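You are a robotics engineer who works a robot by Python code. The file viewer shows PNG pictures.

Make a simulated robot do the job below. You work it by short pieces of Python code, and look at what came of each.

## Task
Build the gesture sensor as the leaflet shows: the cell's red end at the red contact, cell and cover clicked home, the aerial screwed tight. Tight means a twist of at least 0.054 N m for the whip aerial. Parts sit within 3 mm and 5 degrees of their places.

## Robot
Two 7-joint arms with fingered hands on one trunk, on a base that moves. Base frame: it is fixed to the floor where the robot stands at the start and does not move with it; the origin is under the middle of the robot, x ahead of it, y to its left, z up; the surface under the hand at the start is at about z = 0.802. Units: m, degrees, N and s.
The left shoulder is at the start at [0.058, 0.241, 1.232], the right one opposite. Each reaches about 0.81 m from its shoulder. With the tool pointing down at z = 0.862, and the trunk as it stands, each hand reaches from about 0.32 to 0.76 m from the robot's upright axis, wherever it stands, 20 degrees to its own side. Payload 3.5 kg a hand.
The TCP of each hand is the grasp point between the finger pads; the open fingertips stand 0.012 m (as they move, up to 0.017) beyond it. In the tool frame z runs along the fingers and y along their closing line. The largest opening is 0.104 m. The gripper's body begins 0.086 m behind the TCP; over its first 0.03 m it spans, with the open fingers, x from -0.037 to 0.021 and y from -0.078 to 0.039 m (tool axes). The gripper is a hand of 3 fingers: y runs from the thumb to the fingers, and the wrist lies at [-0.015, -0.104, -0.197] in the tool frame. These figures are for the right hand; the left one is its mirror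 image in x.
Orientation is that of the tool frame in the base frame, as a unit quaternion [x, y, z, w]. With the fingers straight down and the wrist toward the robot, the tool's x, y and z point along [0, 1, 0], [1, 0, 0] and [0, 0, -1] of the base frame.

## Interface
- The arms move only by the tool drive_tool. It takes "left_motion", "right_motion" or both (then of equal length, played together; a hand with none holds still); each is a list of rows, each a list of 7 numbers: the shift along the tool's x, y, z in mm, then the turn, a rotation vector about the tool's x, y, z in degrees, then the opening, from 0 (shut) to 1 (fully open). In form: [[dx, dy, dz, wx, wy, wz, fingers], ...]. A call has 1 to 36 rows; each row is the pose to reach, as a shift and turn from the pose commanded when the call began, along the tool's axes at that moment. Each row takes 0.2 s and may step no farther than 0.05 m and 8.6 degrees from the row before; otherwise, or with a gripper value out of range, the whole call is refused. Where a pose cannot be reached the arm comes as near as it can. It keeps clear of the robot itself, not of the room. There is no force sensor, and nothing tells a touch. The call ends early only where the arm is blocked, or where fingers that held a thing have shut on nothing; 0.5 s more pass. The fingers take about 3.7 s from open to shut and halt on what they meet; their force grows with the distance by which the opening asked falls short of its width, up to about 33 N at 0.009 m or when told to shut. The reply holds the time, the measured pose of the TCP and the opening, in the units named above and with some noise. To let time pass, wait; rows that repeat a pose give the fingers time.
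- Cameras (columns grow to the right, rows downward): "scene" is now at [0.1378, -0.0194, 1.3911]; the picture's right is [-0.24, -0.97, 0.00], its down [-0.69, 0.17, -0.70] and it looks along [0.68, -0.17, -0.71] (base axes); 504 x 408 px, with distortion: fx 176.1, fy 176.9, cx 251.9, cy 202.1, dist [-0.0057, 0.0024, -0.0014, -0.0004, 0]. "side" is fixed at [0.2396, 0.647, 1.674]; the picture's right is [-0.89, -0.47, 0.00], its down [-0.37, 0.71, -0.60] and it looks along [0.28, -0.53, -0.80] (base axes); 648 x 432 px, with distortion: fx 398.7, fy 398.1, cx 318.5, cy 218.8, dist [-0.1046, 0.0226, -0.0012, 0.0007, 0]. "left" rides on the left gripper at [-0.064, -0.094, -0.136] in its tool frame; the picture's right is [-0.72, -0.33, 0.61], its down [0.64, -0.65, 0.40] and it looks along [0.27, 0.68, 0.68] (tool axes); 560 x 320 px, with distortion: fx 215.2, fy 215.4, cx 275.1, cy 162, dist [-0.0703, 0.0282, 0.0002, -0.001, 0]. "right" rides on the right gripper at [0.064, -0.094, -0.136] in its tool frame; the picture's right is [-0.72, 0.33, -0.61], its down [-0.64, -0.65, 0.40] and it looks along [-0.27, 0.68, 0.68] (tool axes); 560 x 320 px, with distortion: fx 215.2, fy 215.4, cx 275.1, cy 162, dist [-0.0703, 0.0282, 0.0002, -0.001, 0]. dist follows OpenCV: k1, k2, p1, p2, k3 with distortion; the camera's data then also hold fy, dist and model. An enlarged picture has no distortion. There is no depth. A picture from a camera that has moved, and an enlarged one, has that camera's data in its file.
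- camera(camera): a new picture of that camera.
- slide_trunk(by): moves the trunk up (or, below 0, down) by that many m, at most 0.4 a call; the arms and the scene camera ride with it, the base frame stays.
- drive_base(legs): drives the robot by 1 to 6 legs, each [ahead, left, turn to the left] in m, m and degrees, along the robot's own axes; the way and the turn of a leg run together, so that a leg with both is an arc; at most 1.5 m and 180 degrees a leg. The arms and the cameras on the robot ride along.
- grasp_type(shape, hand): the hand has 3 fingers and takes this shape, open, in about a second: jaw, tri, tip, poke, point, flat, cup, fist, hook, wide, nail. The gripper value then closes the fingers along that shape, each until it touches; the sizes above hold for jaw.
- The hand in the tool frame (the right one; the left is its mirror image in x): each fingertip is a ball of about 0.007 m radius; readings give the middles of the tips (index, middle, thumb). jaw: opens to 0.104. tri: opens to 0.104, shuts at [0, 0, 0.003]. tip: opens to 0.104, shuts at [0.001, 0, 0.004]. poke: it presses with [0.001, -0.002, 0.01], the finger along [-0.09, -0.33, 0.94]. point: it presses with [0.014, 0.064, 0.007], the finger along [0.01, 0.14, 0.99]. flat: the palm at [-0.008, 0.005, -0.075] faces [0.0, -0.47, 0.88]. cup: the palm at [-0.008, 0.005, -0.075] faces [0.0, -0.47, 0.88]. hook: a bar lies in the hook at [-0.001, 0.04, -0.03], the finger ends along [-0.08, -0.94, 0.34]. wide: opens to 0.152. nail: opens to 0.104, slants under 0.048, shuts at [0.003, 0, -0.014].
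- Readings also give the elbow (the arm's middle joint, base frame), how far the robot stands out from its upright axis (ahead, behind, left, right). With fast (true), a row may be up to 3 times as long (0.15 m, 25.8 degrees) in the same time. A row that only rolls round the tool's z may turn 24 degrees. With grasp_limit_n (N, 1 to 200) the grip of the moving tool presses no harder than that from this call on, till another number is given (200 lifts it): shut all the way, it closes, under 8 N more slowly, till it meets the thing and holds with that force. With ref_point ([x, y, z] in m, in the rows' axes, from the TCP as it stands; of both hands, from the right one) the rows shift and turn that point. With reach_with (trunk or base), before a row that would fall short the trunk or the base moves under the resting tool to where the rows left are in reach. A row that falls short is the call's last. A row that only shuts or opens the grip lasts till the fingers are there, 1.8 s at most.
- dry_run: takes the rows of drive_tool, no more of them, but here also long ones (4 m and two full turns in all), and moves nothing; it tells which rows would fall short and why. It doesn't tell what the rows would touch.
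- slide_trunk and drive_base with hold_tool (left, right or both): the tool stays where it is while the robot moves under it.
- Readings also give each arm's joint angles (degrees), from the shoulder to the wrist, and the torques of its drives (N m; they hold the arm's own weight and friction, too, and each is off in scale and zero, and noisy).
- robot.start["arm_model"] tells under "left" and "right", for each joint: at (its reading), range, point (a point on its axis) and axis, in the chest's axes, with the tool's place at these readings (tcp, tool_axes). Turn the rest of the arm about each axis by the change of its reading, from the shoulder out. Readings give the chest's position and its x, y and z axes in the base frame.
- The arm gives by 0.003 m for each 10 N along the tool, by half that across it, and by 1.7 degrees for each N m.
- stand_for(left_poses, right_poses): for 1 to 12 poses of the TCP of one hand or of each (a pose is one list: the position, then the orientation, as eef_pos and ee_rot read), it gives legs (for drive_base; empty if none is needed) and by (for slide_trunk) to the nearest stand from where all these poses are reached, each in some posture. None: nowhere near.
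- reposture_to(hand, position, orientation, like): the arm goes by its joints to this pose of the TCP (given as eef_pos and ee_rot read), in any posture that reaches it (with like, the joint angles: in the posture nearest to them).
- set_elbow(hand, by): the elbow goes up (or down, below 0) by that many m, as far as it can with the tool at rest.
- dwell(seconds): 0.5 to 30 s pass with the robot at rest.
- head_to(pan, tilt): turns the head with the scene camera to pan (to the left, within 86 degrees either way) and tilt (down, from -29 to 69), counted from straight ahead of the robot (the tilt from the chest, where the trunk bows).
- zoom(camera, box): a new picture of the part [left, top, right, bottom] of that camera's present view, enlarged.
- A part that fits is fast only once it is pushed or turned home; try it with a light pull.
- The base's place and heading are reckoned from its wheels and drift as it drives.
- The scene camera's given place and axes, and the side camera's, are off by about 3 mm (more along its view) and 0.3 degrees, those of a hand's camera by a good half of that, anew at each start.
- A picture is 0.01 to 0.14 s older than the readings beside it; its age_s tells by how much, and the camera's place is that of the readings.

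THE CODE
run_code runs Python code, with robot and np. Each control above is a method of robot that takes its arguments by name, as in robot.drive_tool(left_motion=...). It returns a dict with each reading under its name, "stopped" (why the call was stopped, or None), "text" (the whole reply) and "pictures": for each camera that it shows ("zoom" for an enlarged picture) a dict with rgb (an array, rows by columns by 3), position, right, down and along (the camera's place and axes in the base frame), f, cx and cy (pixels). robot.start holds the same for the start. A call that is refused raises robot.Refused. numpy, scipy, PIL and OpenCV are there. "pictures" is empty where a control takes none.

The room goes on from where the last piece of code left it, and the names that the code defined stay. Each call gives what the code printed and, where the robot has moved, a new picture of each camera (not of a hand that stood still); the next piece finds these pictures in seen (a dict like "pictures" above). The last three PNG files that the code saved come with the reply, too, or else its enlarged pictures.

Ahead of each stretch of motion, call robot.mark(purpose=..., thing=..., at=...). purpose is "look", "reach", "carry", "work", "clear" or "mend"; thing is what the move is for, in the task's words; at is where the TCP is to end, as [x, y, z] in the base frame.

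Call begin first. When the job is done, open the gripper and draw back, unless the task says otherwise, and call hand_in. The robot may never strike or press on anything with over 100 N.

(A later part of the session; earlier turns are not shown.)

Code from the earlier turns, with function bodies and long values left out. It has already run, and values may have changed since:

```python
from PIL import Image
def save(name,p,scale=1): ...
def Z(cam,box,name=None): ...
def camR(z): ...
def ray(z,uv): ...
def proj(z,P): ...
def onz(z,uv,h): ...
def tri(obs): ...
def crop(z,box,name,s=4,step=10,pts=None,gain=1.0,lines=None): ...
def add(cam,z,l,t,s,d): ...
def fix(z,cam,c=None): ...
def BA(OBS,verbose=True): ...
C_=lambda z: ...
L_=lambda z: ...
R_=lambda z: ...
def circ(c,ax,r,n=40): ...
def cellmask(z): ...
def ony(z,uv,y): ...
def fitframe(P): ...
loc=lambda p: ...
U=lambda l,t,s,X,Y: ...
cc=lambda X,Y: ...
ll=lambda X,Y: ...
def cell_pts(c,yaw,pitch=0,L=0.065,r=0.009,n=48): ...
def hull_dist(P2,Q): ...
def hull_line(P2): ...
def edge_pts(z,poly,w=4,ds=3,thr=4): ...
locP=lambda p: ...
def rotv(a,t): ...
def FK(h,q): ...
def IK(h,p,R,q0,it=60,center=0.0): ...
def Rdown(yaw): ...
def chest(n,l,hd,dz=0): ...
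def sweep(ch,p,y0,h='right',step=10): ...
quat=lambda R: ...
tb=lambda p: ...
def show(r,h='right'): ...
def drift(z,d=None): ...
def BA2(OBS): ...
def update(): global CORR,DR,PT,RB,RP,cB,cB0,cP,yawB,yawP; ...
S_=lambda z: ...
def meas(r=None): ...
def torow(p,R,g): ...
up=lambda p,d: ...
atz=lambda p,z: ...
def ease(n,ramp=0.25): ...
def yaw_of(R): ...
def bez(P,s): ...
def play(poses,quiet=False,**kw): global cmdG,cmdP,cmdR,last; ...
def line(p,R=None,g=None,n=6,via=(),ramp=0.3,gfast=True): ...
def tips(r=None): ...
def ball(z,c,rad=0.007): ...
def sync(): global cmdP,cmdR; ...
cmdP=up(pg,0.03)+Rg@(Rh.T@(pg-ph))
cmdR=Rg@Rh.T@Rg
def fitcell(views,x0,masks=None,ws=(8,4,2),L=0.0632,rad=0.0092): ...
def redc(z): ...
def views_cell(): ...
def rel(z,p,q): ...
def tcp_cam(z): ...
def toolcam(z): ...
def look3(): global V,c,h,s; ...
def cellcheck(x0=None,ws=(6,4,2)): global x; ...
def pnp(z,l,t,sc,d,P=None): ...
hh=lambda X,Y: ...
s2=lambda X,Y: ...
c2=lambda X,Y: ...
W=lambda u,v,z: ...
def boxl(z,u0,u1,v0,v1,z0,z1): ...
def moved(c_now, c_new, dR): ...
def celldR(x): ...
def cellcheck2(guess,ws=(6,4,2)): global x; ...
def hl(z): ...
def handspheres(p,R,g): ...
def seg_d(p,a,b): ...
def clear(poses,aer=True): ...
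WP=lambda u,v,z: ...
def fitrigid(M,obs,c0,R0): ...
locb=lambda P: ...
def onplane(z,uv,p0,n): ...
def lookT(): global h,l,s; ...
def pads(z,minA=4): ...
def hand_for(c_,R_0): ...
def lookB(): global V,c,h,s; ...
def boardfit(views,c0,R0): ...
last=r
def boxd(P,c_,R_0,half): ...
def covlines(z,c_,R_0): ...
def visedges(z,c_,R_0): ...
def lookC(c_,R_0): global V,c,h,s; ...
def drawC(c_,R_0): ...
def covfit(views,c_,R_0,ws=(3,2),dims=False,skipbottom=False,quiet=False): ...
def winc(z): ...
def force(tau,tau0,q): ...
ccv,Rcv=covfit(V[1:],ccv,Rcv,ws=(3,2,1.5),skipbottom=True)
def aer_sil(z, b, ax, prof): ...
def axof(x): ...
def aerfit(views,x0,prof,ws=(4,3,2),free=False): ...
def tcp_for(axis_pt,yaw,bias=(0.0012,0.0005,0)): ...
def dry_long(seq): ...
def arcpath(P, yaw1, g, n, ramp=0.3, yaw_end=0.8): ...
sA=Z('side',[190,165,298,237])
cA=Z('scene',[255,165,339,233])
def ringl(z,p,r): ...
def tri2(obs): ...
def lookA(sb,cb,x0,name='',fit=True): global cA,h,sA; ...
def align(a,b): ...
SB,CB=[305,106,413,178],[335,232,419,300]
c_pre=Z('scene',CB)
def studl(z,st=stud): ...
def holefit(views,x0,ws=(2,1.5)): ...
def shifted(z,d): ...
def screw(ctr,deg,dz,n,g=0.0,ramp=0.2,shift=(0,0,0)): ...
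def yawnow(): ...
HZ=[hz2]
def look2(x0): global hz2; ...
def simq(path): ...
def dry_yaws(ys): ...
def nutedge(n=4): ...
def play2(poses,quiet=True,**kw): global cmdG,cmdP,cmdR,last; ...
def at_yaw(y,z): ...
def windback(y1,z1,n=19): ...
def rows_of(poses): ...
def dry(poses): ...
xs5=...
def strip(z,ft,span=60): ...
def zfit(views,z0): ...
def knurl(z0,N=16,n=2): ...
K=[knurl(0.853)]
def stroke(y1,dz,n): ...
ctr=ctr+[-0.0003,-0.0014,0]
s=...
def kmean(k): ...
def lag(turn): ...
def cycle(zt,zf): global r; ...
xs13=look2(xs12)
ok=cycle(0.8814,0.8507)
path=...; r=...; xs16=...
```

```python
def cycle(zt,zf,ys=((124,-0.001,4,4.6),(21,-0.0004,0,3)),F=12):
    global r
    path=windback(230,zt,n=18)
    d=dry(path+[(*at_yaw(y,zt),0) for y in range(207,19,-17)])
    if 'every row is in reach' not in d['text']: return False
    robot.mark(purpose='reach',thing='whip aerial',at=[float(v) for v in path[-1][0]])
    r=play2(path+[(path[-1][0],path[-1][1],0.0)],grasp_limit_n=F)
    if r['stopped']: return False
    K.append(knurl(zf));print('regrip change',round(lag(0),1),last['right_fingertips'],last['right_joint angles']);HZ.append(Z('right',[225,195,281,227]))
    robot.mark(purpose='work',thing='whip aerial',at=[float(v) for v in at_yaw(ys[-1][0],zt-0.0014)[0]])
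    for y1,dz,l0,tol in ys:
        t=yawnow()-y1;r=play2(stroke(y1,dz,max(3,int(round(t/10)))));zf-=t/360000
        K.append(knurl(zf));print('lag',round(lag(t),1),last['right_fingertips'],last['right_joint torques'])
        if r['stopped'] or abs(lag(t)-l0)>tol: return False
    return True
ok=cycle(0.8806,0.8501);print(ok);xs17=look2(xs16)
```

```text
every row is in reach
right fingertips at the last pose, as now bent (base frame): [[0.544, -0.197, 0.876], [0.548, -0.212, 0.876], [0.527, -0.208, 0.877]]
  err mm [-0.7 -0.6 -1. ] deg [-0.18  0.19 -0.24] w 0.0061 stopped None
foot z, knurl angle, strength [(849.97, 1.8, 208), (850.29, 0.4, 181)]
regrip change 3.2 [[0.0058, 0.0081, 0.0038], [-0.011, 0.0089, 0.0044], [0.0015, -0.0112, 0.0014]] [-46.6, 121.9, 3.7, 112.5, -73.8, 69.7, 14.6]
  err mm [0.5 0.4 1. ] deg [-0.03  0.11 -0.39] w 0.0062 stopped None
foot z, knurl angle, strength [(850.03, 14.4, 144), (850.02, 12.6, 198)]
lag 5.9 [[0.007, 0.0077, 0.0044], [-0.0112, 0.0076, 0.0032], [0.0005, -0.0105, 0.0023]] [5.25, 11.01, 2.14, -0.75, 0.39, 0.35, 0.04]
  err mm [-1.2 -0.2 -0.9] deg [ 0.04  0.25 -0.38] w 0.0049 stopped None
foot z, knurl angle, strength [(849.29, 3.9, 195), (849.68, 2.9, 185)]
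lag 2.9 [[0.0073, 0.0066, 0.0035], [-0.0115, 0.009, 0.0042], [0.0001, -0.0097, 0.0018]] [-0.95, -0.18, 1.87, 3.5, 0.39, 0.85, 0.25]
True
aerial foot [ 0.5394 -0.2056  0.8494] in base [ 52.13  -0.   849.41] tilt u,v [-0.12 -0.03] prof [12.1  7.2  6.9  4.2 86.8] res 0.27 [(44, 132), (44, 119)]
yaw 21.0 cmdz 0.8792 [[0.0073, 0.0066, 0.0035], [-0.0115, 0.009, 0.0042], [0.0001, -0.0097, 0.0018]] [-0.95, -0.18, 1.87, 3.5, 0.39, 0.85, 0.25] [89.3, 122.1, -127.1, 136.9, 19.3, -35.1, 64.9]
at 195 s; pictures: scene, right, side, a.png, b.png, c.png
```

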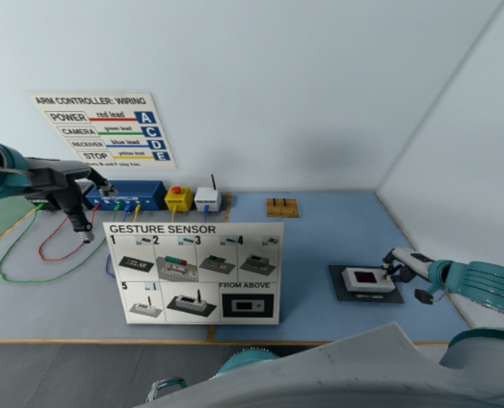

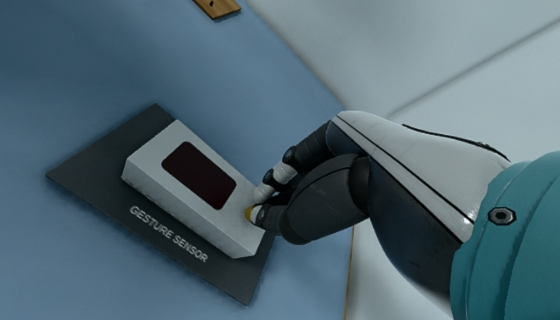

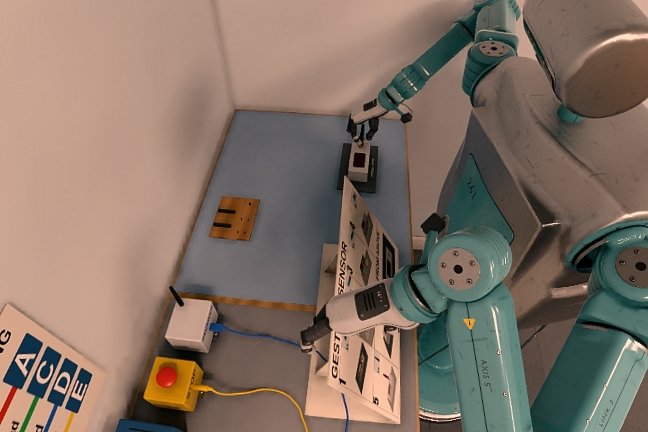

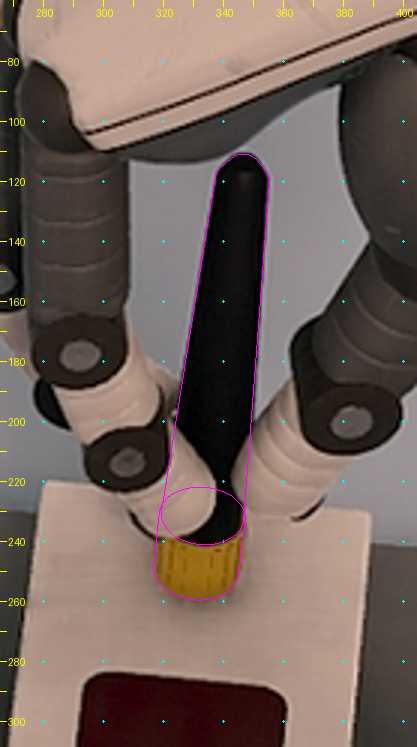

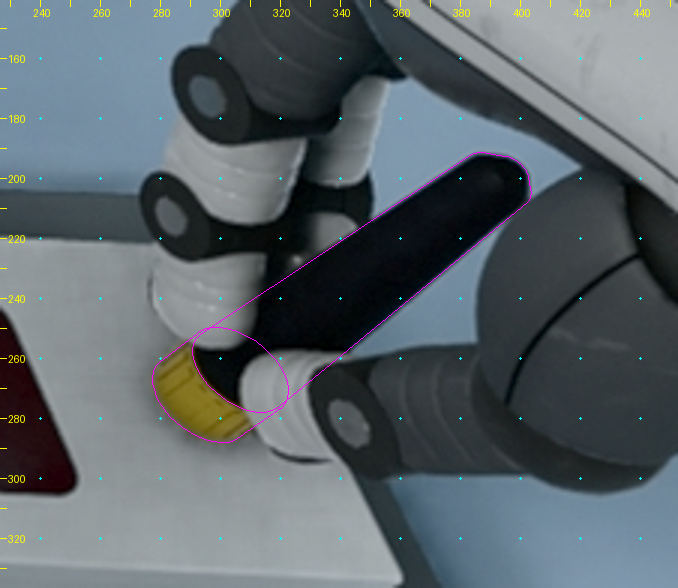

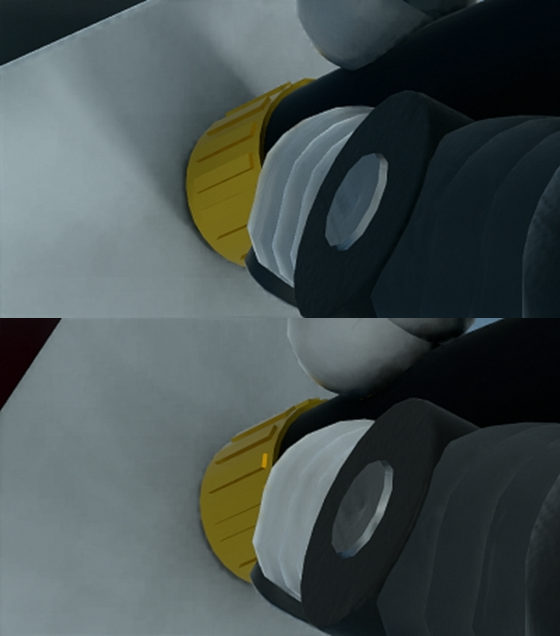

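```python
ok=cycle(0.880,0.8495,ys=((170,-0.0008,4,4.6),(93,-0.0003,0.7,2.7),(15,-0.0003,0.3,3)));print(ok);xs18=look2(xs17)
```

```text
every row is in reach
right fingertips at the last pose, as now bent (base frame): [[0.542, -0.195, 0.877], [0.55, -0.211, 0.876], [0.528, -0.207, 0.878]]
  err mm [ 0.1  0.9 -1.2] deg [ 0.18 -0.19 -0.35] w 0.0063 stopped None
foot z, knurl angle, strength [(849.37, 4.0, 181), (849.8, 2.8, 170)]
regrip change 0.0 [[0.0061, 0.0086, 0.0044], [-0.0121, 0.0087, 0.0032], [0.0001, -0.0097, 0.0018]] [-46.5, 120.9, 4.3, 112.7, -74.7, 70.3, 15.0]
  err mm [-0.5 -0.7  0.9] deg [-0.26 -0.22  0.02] w 0.0062 stopped None
foot z, knurl angle, strength [(849.25, 10.6, 197), (848.11, 20.6, 204)]
lag 4.7 [[0.0061, 0.0063, 0.0029], [-0.0113, 0.0093, 0.0043], [-0.0029, -0.01, 0.0014]] [6.93, 6.5, 3.53, 1.11, 1.63, 0.38, 0.03]
  err mm [-3.   2.7 -0.1] deg [ 0.21  0.58 -0.25] w 0.0034 stopped None
foot z, knurl angle, strength [(849.53, 16.1, 144), (849.65, 18.8, 110)]
lag 11.3 [[0.0061, 0.0049, 0.0025], [-0.0103, 0.0094, 0.0047], [0.004, -0.007, 0.0012]] [4.67, 11.83, 3.85, -2.45, 0.43, -0.53, -0.11]
False
aerial foot [ 0.5405 -0.2055  0.8491] in base [ 52.45   0.97 849.06] tilt u,v [-0.23  0.15] prof [12.1  7.2  6.9  4.2 86.8] res 0.37 [(47, 77), (47, 61)]
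yaw 93.0 cmdz 0.8789 [[0.0061, 0.0049, 0.0025], [-0.0103, 0.0094, 0.0047], [0.004, -0.007, 0.0012]] [4.67, 11.83, 3.85, -2.45, 0.43, -0.53, -0.11] [7.4, 112.3, -62.8, 111.3, 2.2, 30.0, 48.2]
at 205 s; pictures: scene, right, side, a.png, b.png, c.png
```

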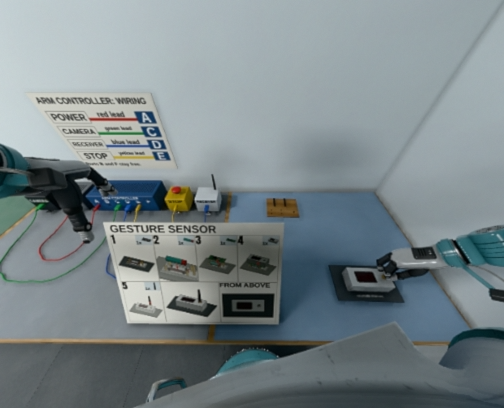

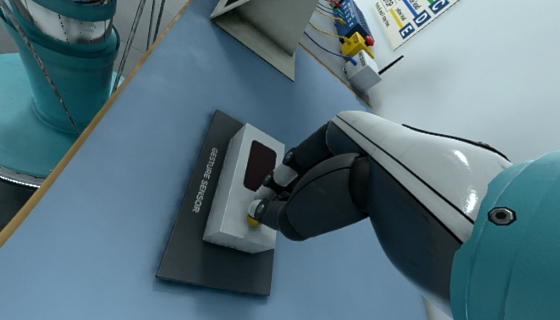

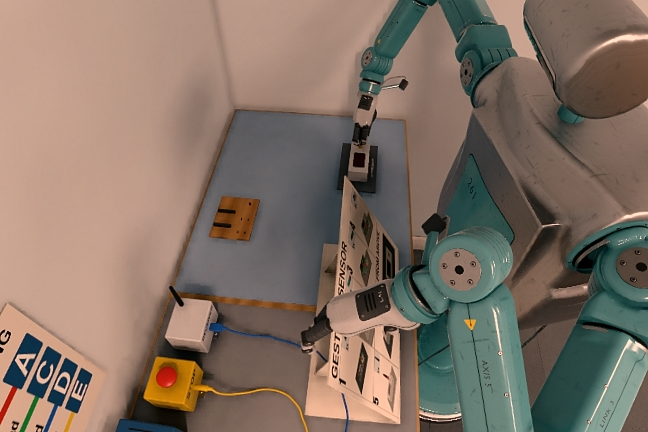

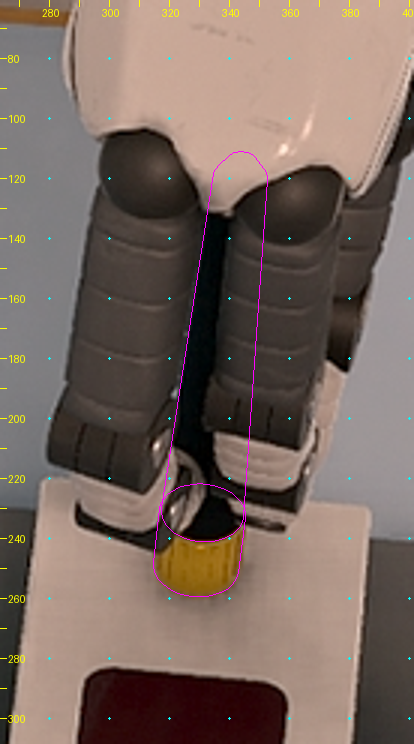

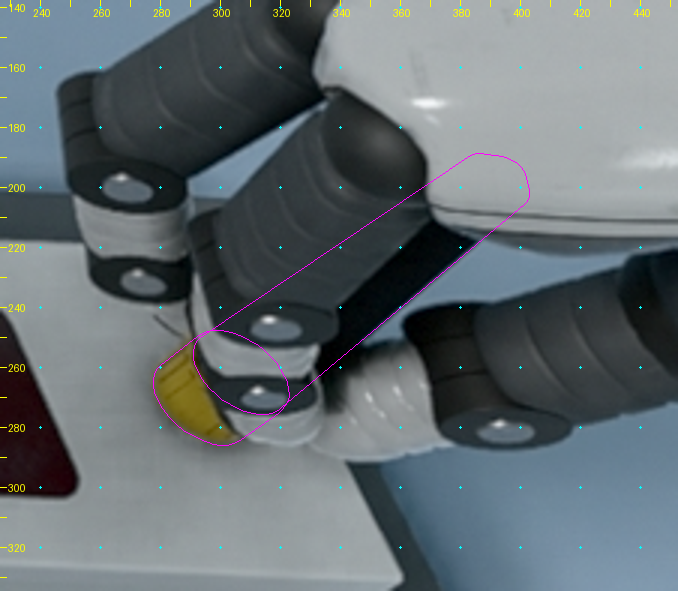

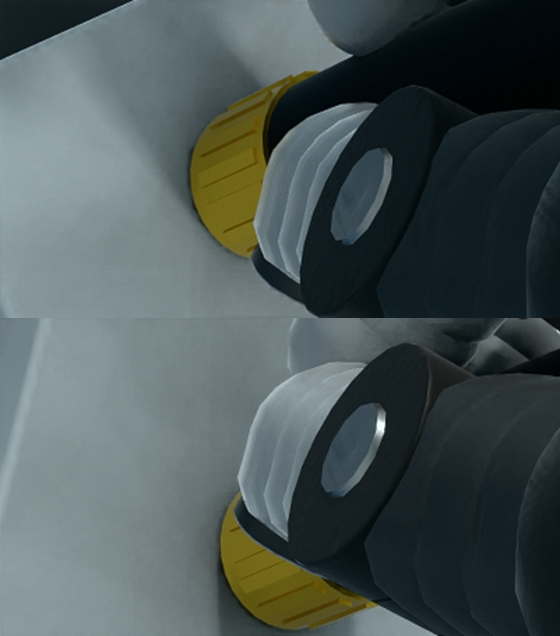

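```python
s_old=s;s_now=Z('side',[305,124,413,196]);print(winc(s_old),winc(s_now))
c_now=Z('scene',[330,242,414,310])
cc2,Rc2=covfit([S_(s_now),C_(c_now)],ccv,Rcv,ws=(4,3,2),skipbottom=True)
def ana(a,b): 
    g=lambda z:z['rgb'].astype(float).mean(2);A,B_=g(a),g(b);return np.clip(np.dstack([A,B_,B_])*1.4,0,255).astype(np.uint8)
Image.fromarray(ana(s_old,s_now)[80:430,190:460]).resize((810,1050),Image.BICUBIC).save('a.png')
Image.fromarray(ana(c_pre,Z('scene',CB))).resize((1008,816),Image.BICUBIC).save('b.png')
hh=Z('right',[130,100,400,310],'c.png')
print(K[-3:])
```

```text
(np.float64(323.36), np.float64(220.32)) (np.float64(322.01), np.float64(219.98))
cover top [ 10.25   0.62 848.55] bottom [ 10.24   0.81 814.6 ] [ 0.33  0.01 -0.08] res 0.25 dims [ 61.9   27.72 -33.95]
[[(849.37, 4.0, 181), (849.8, 2.8, 170)], [(849.25, 10.6, 197), (848.11, 20.6, 204)], [(849.53, 16.1, 144), (849.65, 18.8, 110)]]
at 205 s; pictures: a.png, b.png, c.png
```

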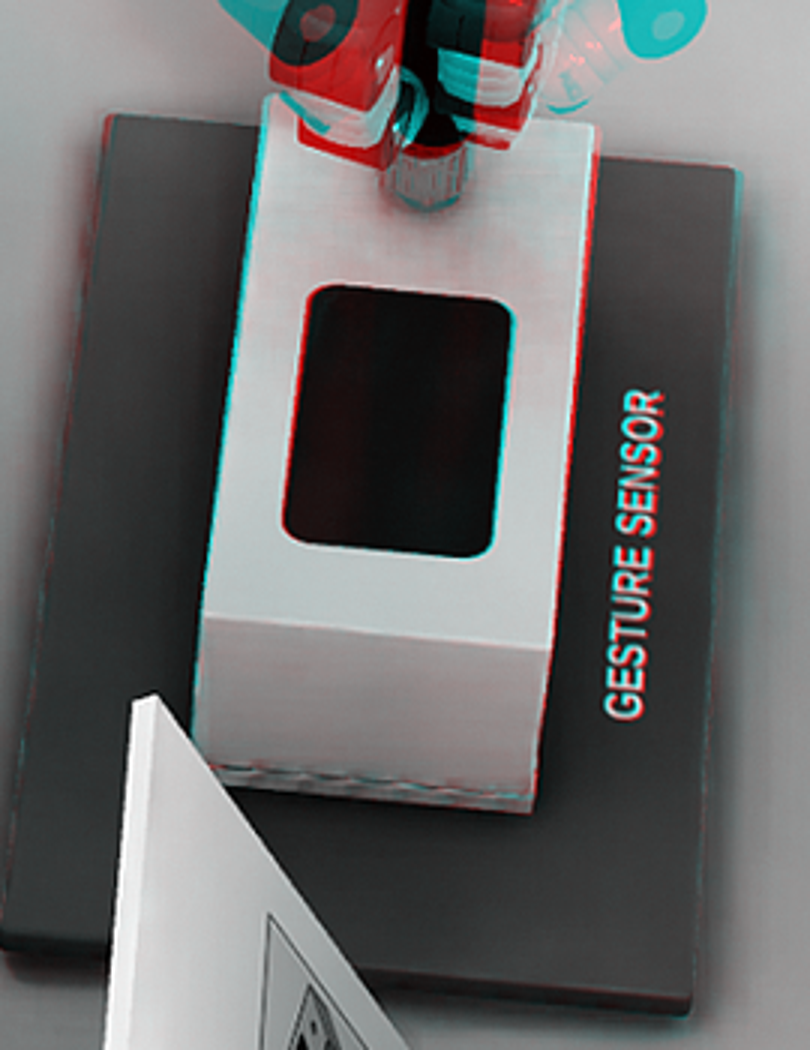

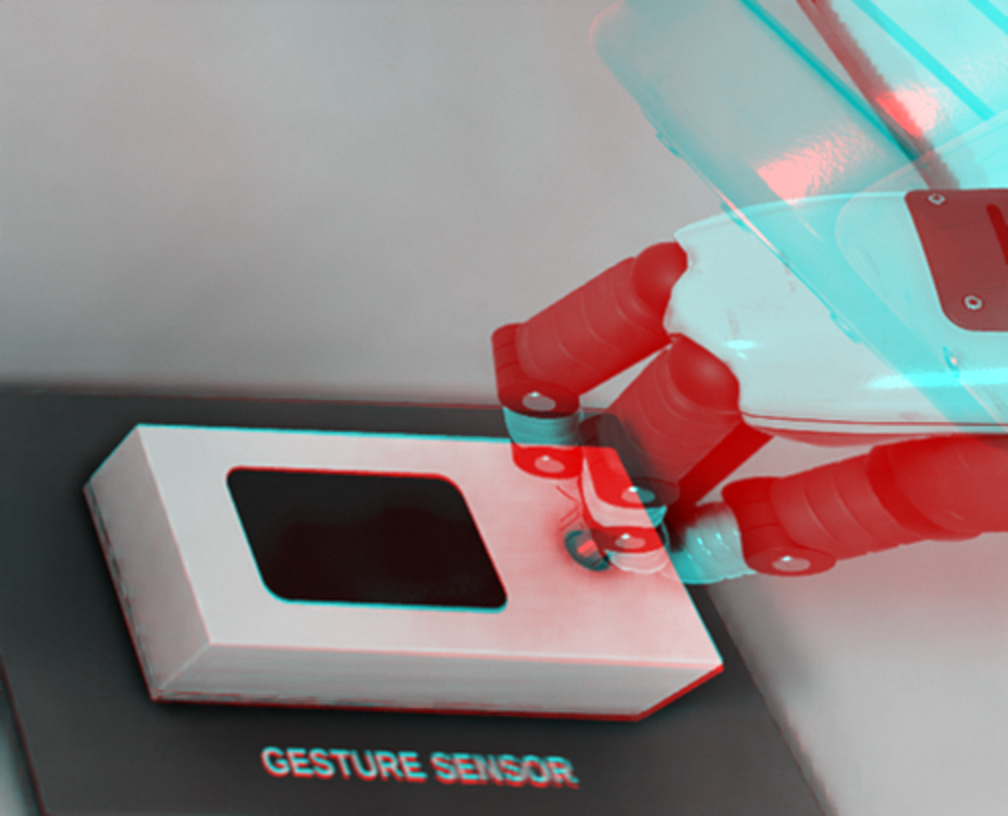

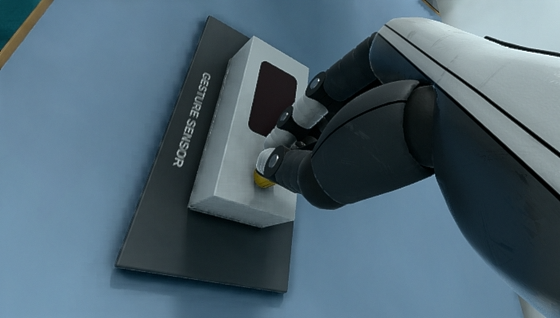

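```python
xs5_old=xs5.copy()
shiftW=W(52.0,0.95,850)-W(52.0,-0.05,850)
xs5=xs5_old.copy();xs5[:3]+=shiftW
K.append(knurl(0.8493))
ctr=ctr+shiftW
p2,R2=at_yaw(60,0.880)
path=[(cmdP.copy(),cmdR,0.2)]
y0=yawnow();dp=cmdP-at_yaw(y0,0.880)[0]
for e in ease(5,0.3):
    p,R=at_yaw(y0+(60-y0)*e,0.880);path.append((p+dp*(1-e),R,0.24))
d=dry(path[1:]+[(*at_yaw(y,0.880),0) for y in (50,40,30,20)])
if 'every row is in reach' in d['text']:
    robot.mark(purpose='reach',thing='whip aerial',at=[float(v) for v in p2])
    r=play2(path);xs19=look2(np.r_[xs18[:3],0,0]);print(winc(Z('side',[305,124,413,196])));K.append(knurl(0.8493))
```

```text
foot z, knurl angle, strength [(849.47, 4.4, 157), (849.41, 3.6, 154)]
every row is in reach
right fingertips at the last pose, as now bent (base frame): [[0.54, -0.197, 0.878], [0.552, -0.211, 0.876], [0.531, -0.202, 0.878]]
  err mm [-1.6 -1.4 -0.4] deg [ 0.17  0.19 -0.38] w 0.0266 stopped None
aerial foot [ 0.5406 -0.2054  0.8494] in base [ 52.34   1.17 849.4 ] tilt u,v [-0.34 -0.17] prof [12.1  7.2  6.9  4.2 86.8] res 0.31 [(44, 128), (48, 131)]
yaw 60.0 cmdz 0.88 [[0.0063, 0.0191, 0.0036], [-0.0112, 0.0206, 0.0036], [-0.0007, -0.0201, 0.0018]] [1.8, 9.08, 2.75, 0.13, 0.18, 0.39, 0.02] [37.4, 114.2, -89.8, 123.2, 28.2, 6.2, 41.6]
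(np.float64(321.97), np.float64(220.02))
foot z, knurl angle, strength [(849.47, 5.1, 122), (850.04, 4.1, 182)]
at 207 s; pictures: scene, right, side, a.png, b.png, c.png
```

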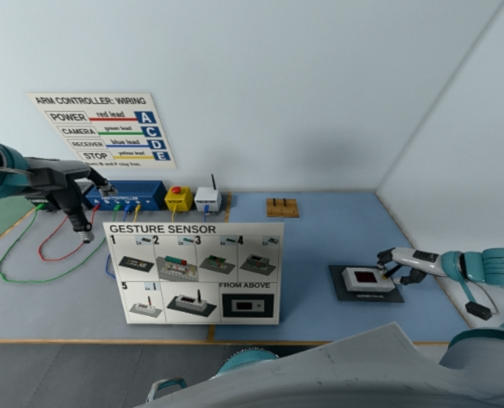

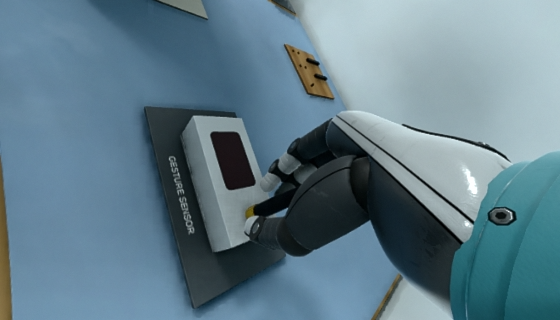

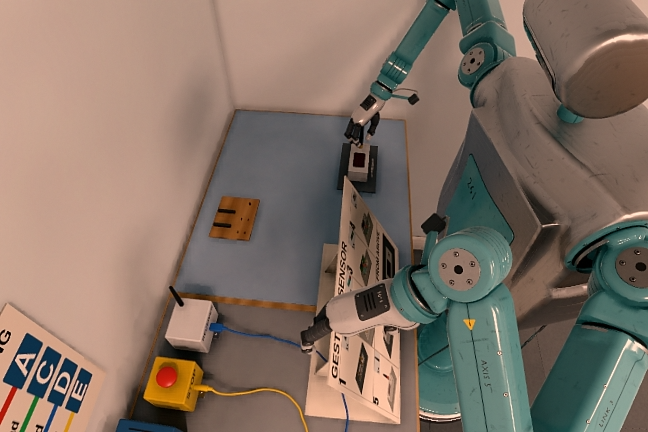

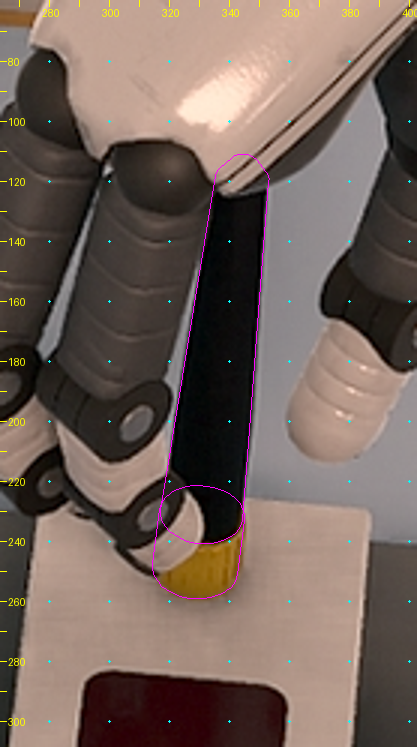

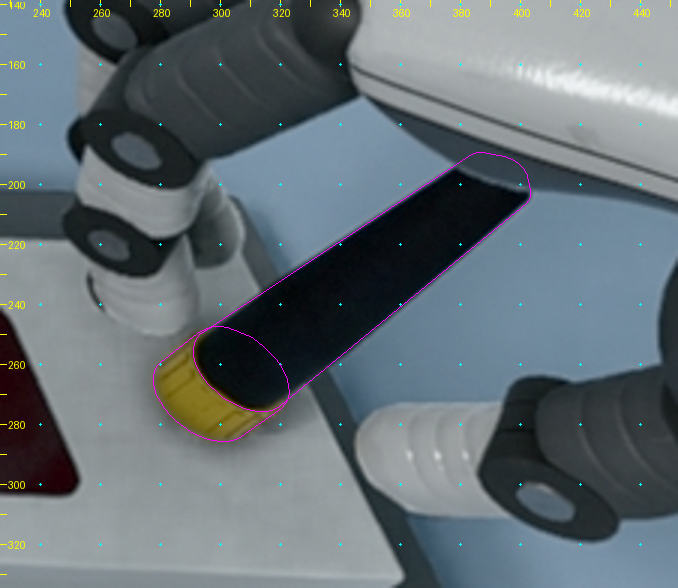

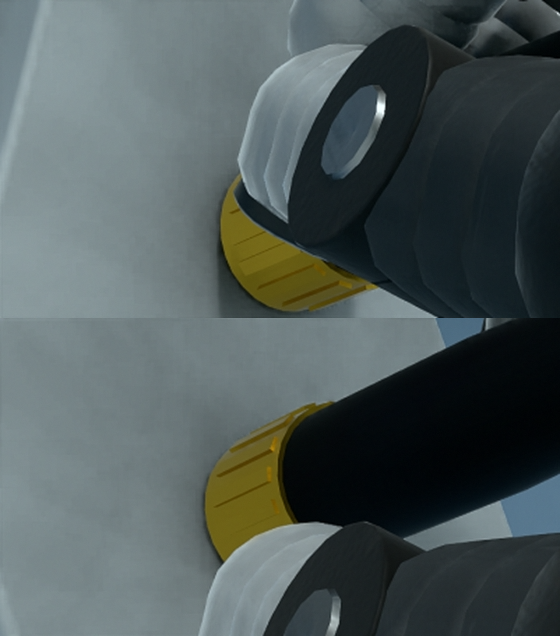

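```python
th,e1=tri2([(S_(sA),(375,198)),(C_(cA),(363.5,291))]);print(e1)
for nm,p in (('thumb',th),('aerial',atz(xs19[:3],th[2]))): print(nm,(cmdR.T@(p-cmdP)*1000).round(1))
T=cmdP+np.array([[0.006,0.0195,0.0036],[-0.0112,0.0200,0.0038],[0,-0.0205,0.0025]])@cmdR.T;T=T+(th-T[2])
for z,nm in ((S_(sA),'a.png'),(C_(cA),'b.png')):
    Ls=[ringl(z,t,0.0072) for t in T];A=np.vstack(Ls);l,t=A.min(0)-25;r_,b=A.max(0)+25
    crop(z,(int(l),int(t),int(r_),int(b)),nm,5,lines=Ls,gain=1.3)
```

```text
[ 0.2  0.5  0.3 -0.4]
thumb [  5.5 -19.5   1.3]
aerial [-1.7  0.8  1.3]
at 207 s; pictures: a.png, b.png
```

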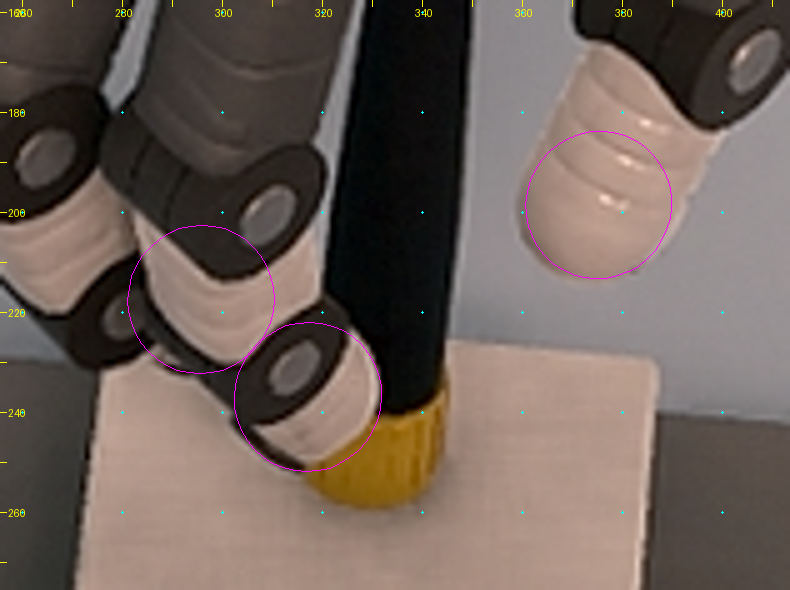

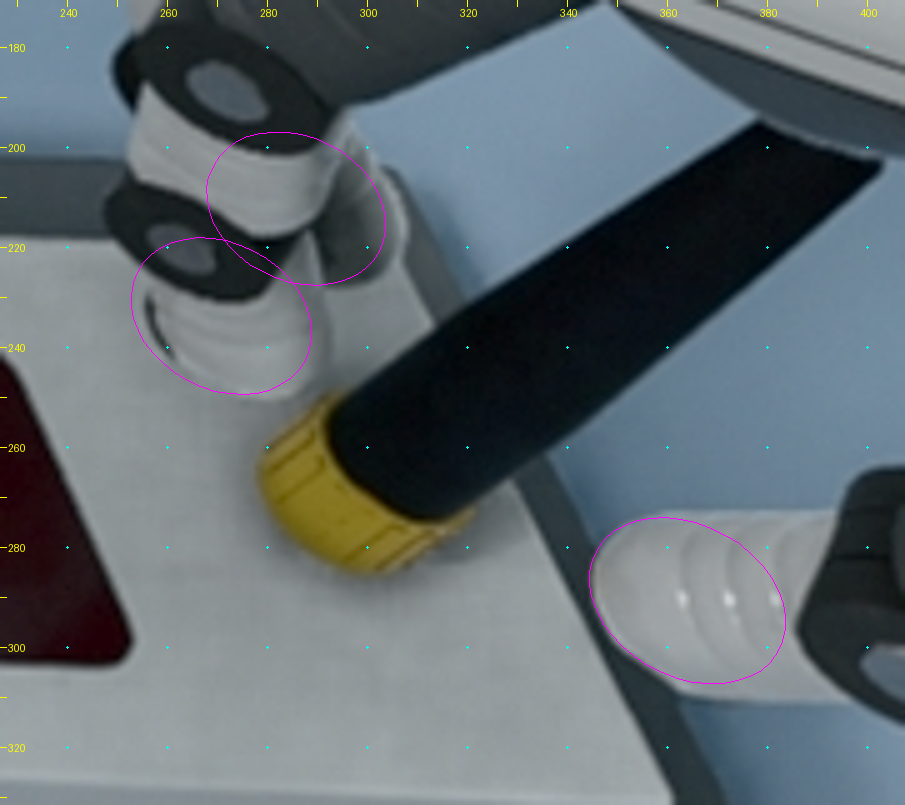

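```python
xs5[:2]=xs19[:2];K.append(knurl(0.8494))
ctr=ctr+cmdR@np.array([-0.0022,0,0])
p2,R2=at_yaw(60,0.880)
r=play2([(p2,R2,0.19),(p2,R2,0.0)],grasp_limit_n=20)
K.append(knurl(0.8494));HZ.append(Z('right',[225,195,281,227]));print(winc(Z('side',[305,124,413,196])),last['right_fingertips'],last['right_joint torques'],last['right_joint angles'])
path=stroke(46,-0.0005,4)
robot.mark(purpose='work',thing='whip aerial',at=[float(v) for v in path[-1][0]])
r=play2(path);K.append(knurl(0.8494));xs20=look2(xs19);print(winc(Z('side',[305,124,413,196])))
```

```text
foot z, knurl angle, strength [(849.05, 7.5, 122), (849.55, 4.7, 184)]
  err mm [-2.6  0.4 -1.4] deg [ 0.14  0.08 -0.13] w 0.0025 stopped None
foot z, knurl angle, strength [(848.95, 6.9, 174), (849.54, 4.3, 188)]
(np.float64(321.98), np.float64(220.02)) [[0.0044, 0.0082, 0.0044], [-0.0124, 0.0074, 0.0045], [-0.0006, -0.0097, 0.0023]] [1.9, 9.63, 3.31, -1.77, 0.13, 0.08, -0.03] [36.7, 114.0, -89.2, 122.8, 28.1, 6.7, 41.8]
  err mm [-3.8  1.4 -1.1] deg [0.19 0.17 0.21] w 0.002 stopped None
foot z, knurl angle, strength [(849.06, 6.8, 175), (849.49, 4.0, 191)]
aerial foot [ 0.5404 -0.2051  0.8497] in base [ 51.99   1.05 849.71] tilt u,v [0.08 0.07] prof [12.1  7.2  6.9  4.2 86.8] res 0.3 [(46, 132), (45, 113)]
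yaw 46.0 cmdz 0.8795 [[0.0037, 0.0069, 0.0039], [-0.0122, 0.0078, 0.0037], [-0.003, -0.0109, 0.0008]] [1.04, 7.45, 3.92, -1.39, -0.18, -0.25, -0.03] [60.8, 116.3, -106.9, 128.1, 30.8, -7.5, 43.9]
(np.float64(321.98), np.float64(220.0))
at 210 s; pictures: scene, right, side, a.png, b.png, c.png
```

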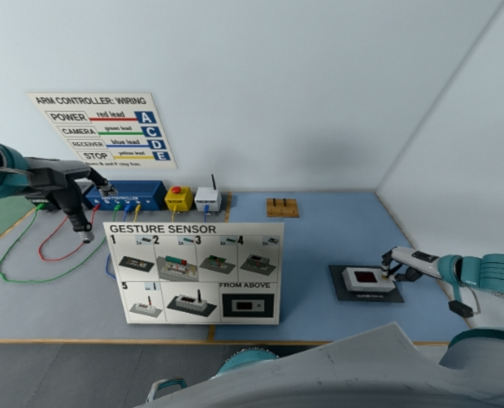

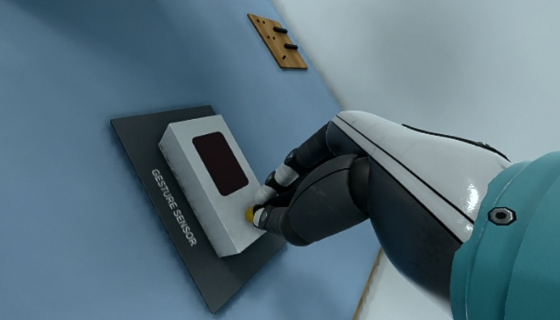

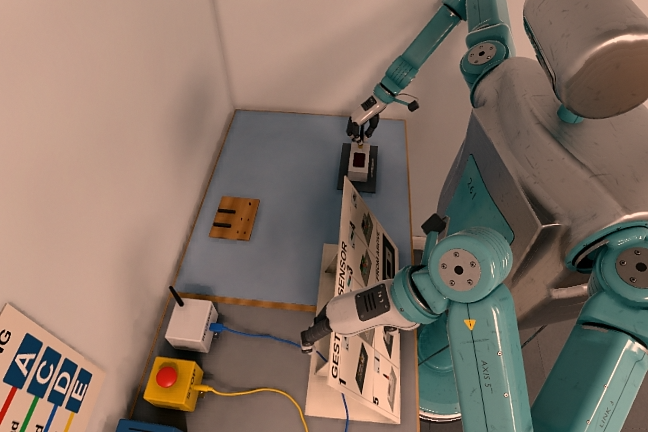

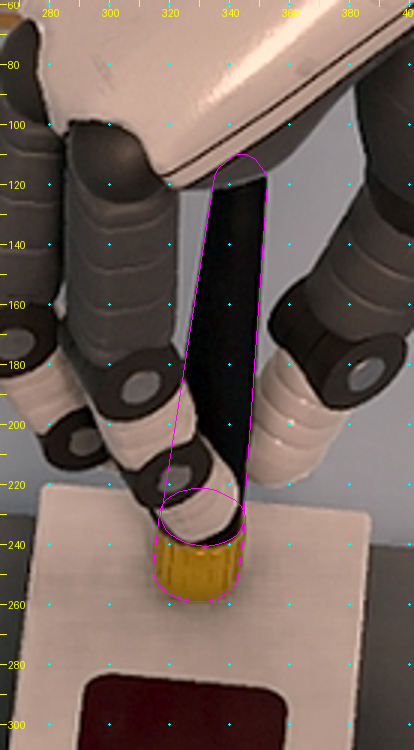

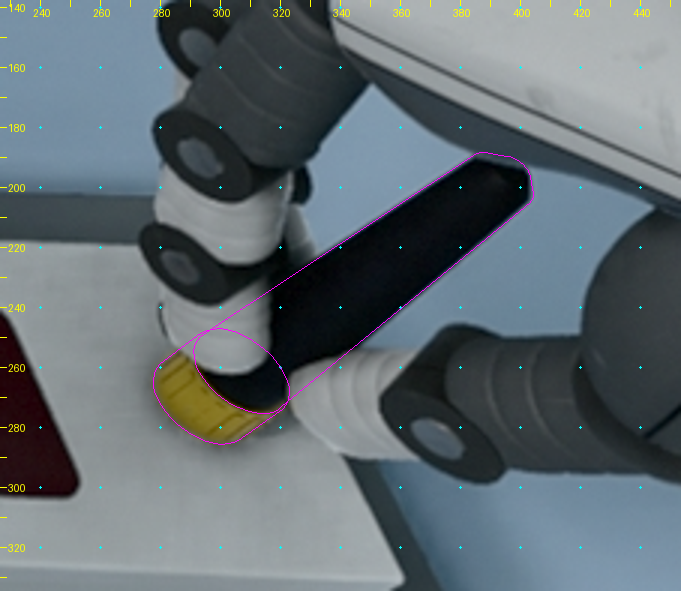

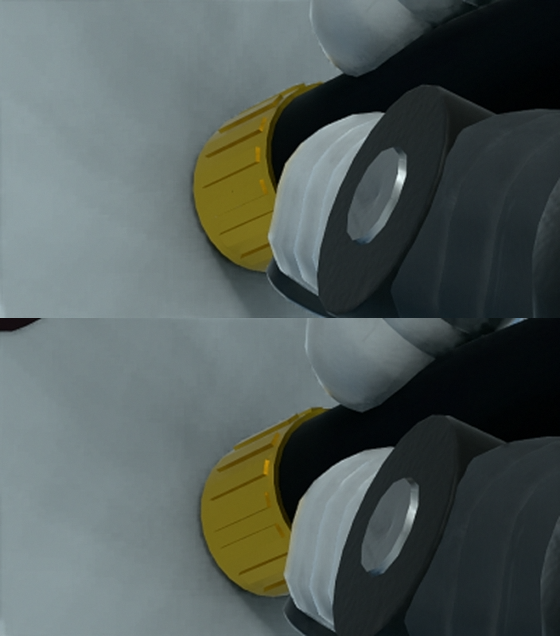

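```python
path=stroke(26,-0.0003,5)
robot.mark(purpose='work',thing='whip aerial',at=[float(v) for v in path[-1][0]])
r=play2(path);K.append(knurl(0.8494));xs21=look2(xs19);print(winc(Z('side',[305,124,413,196])))
```

```text
err mm [-3.1  1.3 -0.4] deg [-0.04  0.16  0.15] w 0.0023 stopped None
foot z, knurl angle, strength [(849.11, 6.5, 177), (849.53, 4.5, 192)]
aerial foot [ 0.5407 -0.2055  0.8493] in base [ 52.47   1.18 849.27] tilt u,v [-0.07  0.03] prof [12.1  7.2  6.9  4.2 86.8] res 0.28 [(46, 136), (46, 116)]
yaw 26.0 cmdz 0.8792 [[0.0063, 0.0043, 0.0026], [-0.0095, 0.0085, 0.005], [-0.006, -0.0095, 0.0012]] [0.23, 2.83, 4.74, -0.54, -0.56, -0.29, 0.01] [85.3, 121.2, -124.0, 135.2, 21.8, -29.5, 59.9]
(np.float64(321.96), np.float64(219.94))
at 212 s; pictures: scene, right, side, a.png, b.png, c.png
```

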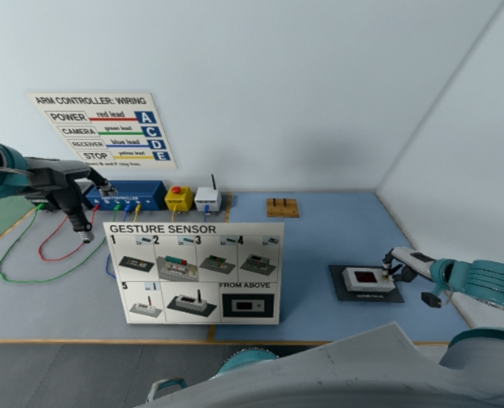

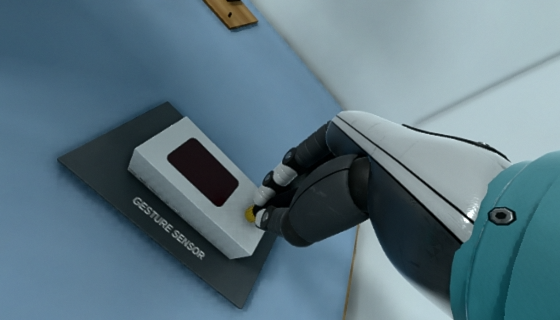

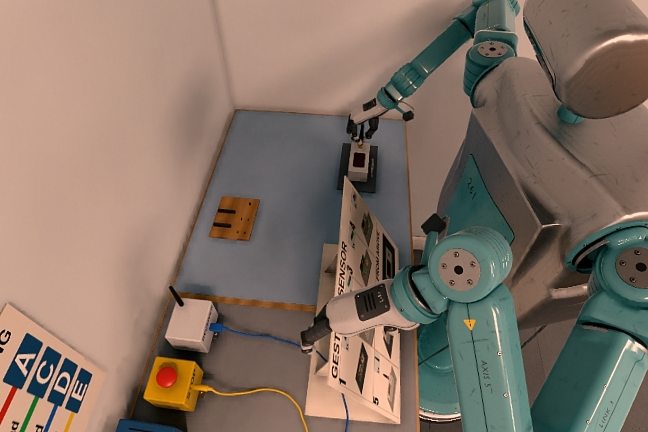

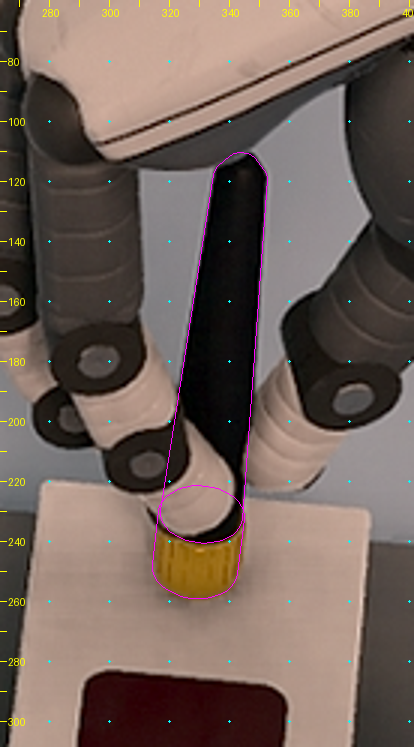

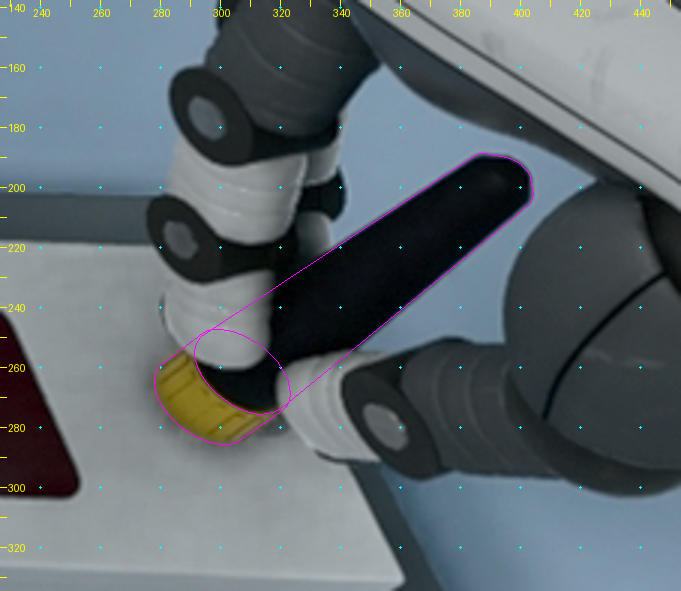

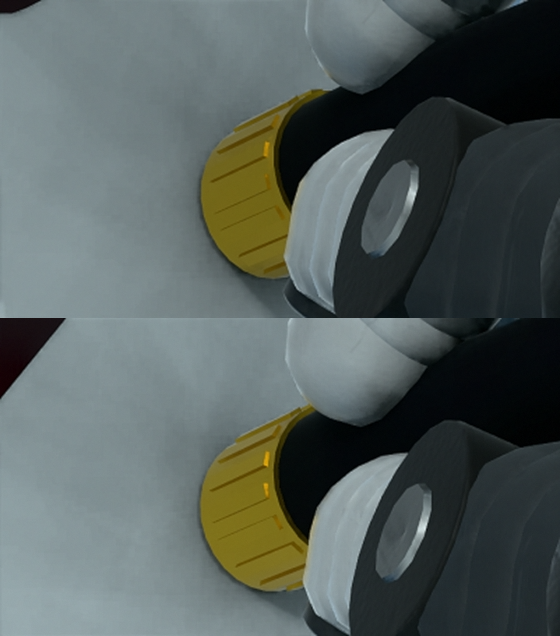

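```python
tiles=[('right',[45,90,255,210]),('right',[90,200,300,320]),('right',[150,0,290,80]),('right',[320,20,560,157]),('side',[335,80,443,152])]
def grab():
    out=[]
    for cam,b in tiles:
        zs=[Z(cam,b) for i in range(3)];z=dict((R_ if cam=='right' else S_)(zs[0]));z['rgb']=np.mean([q['rgb'] for q in zs],0);out.append(z)
    return out
G0=grab();r_loaded=last
robot.mark(purpose='clear',thing='whip aerial',at=[float(v) for v in cmdP])
r=play2([(cmdP.copy(),cmdR,0.3)])
G1=grab();K.append(knurl(0.8494))
print(r_loaded['right_joint torques'],last['right_joint torques']);print(r_loaded['right_joint angles'],last['right_joint angles'])
Image.fromarray(np.vstack([np.hstack([ana(G0[0],G1[0]),ana(G0[1],G1[1])]),np.hstack([ana(G0[2],G1[2]),ana(G0[3],G1[3])])])).save('a.png');Image.fromarray(ana(G0[4],G1[4])).save('b.png')
```

```text
err mm [-0.8 -0.1 -0. ] deg [-0.26  0.02 -0.01] w 0.0331 stopped None
foot z, knurl angle, strength [(849.2, 6.7, 187), (849.52, 3.9, 187)]
[0.23, 2.83, 4.74, -0.54, -0.56, -0.29, 0.01] [-0.59, 1.38, 3.68, 1.53, -0.08, 0.34, 0.05]
[85.3, 121.2, -124.0, 135.2, 21.8, -29.5, 59.9] [85.2, 121.1, -123.7, 135.0, 21.9, -29.7, 60.0]
at 213 s; pictures: scene, right, side, a.png, b.png
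```

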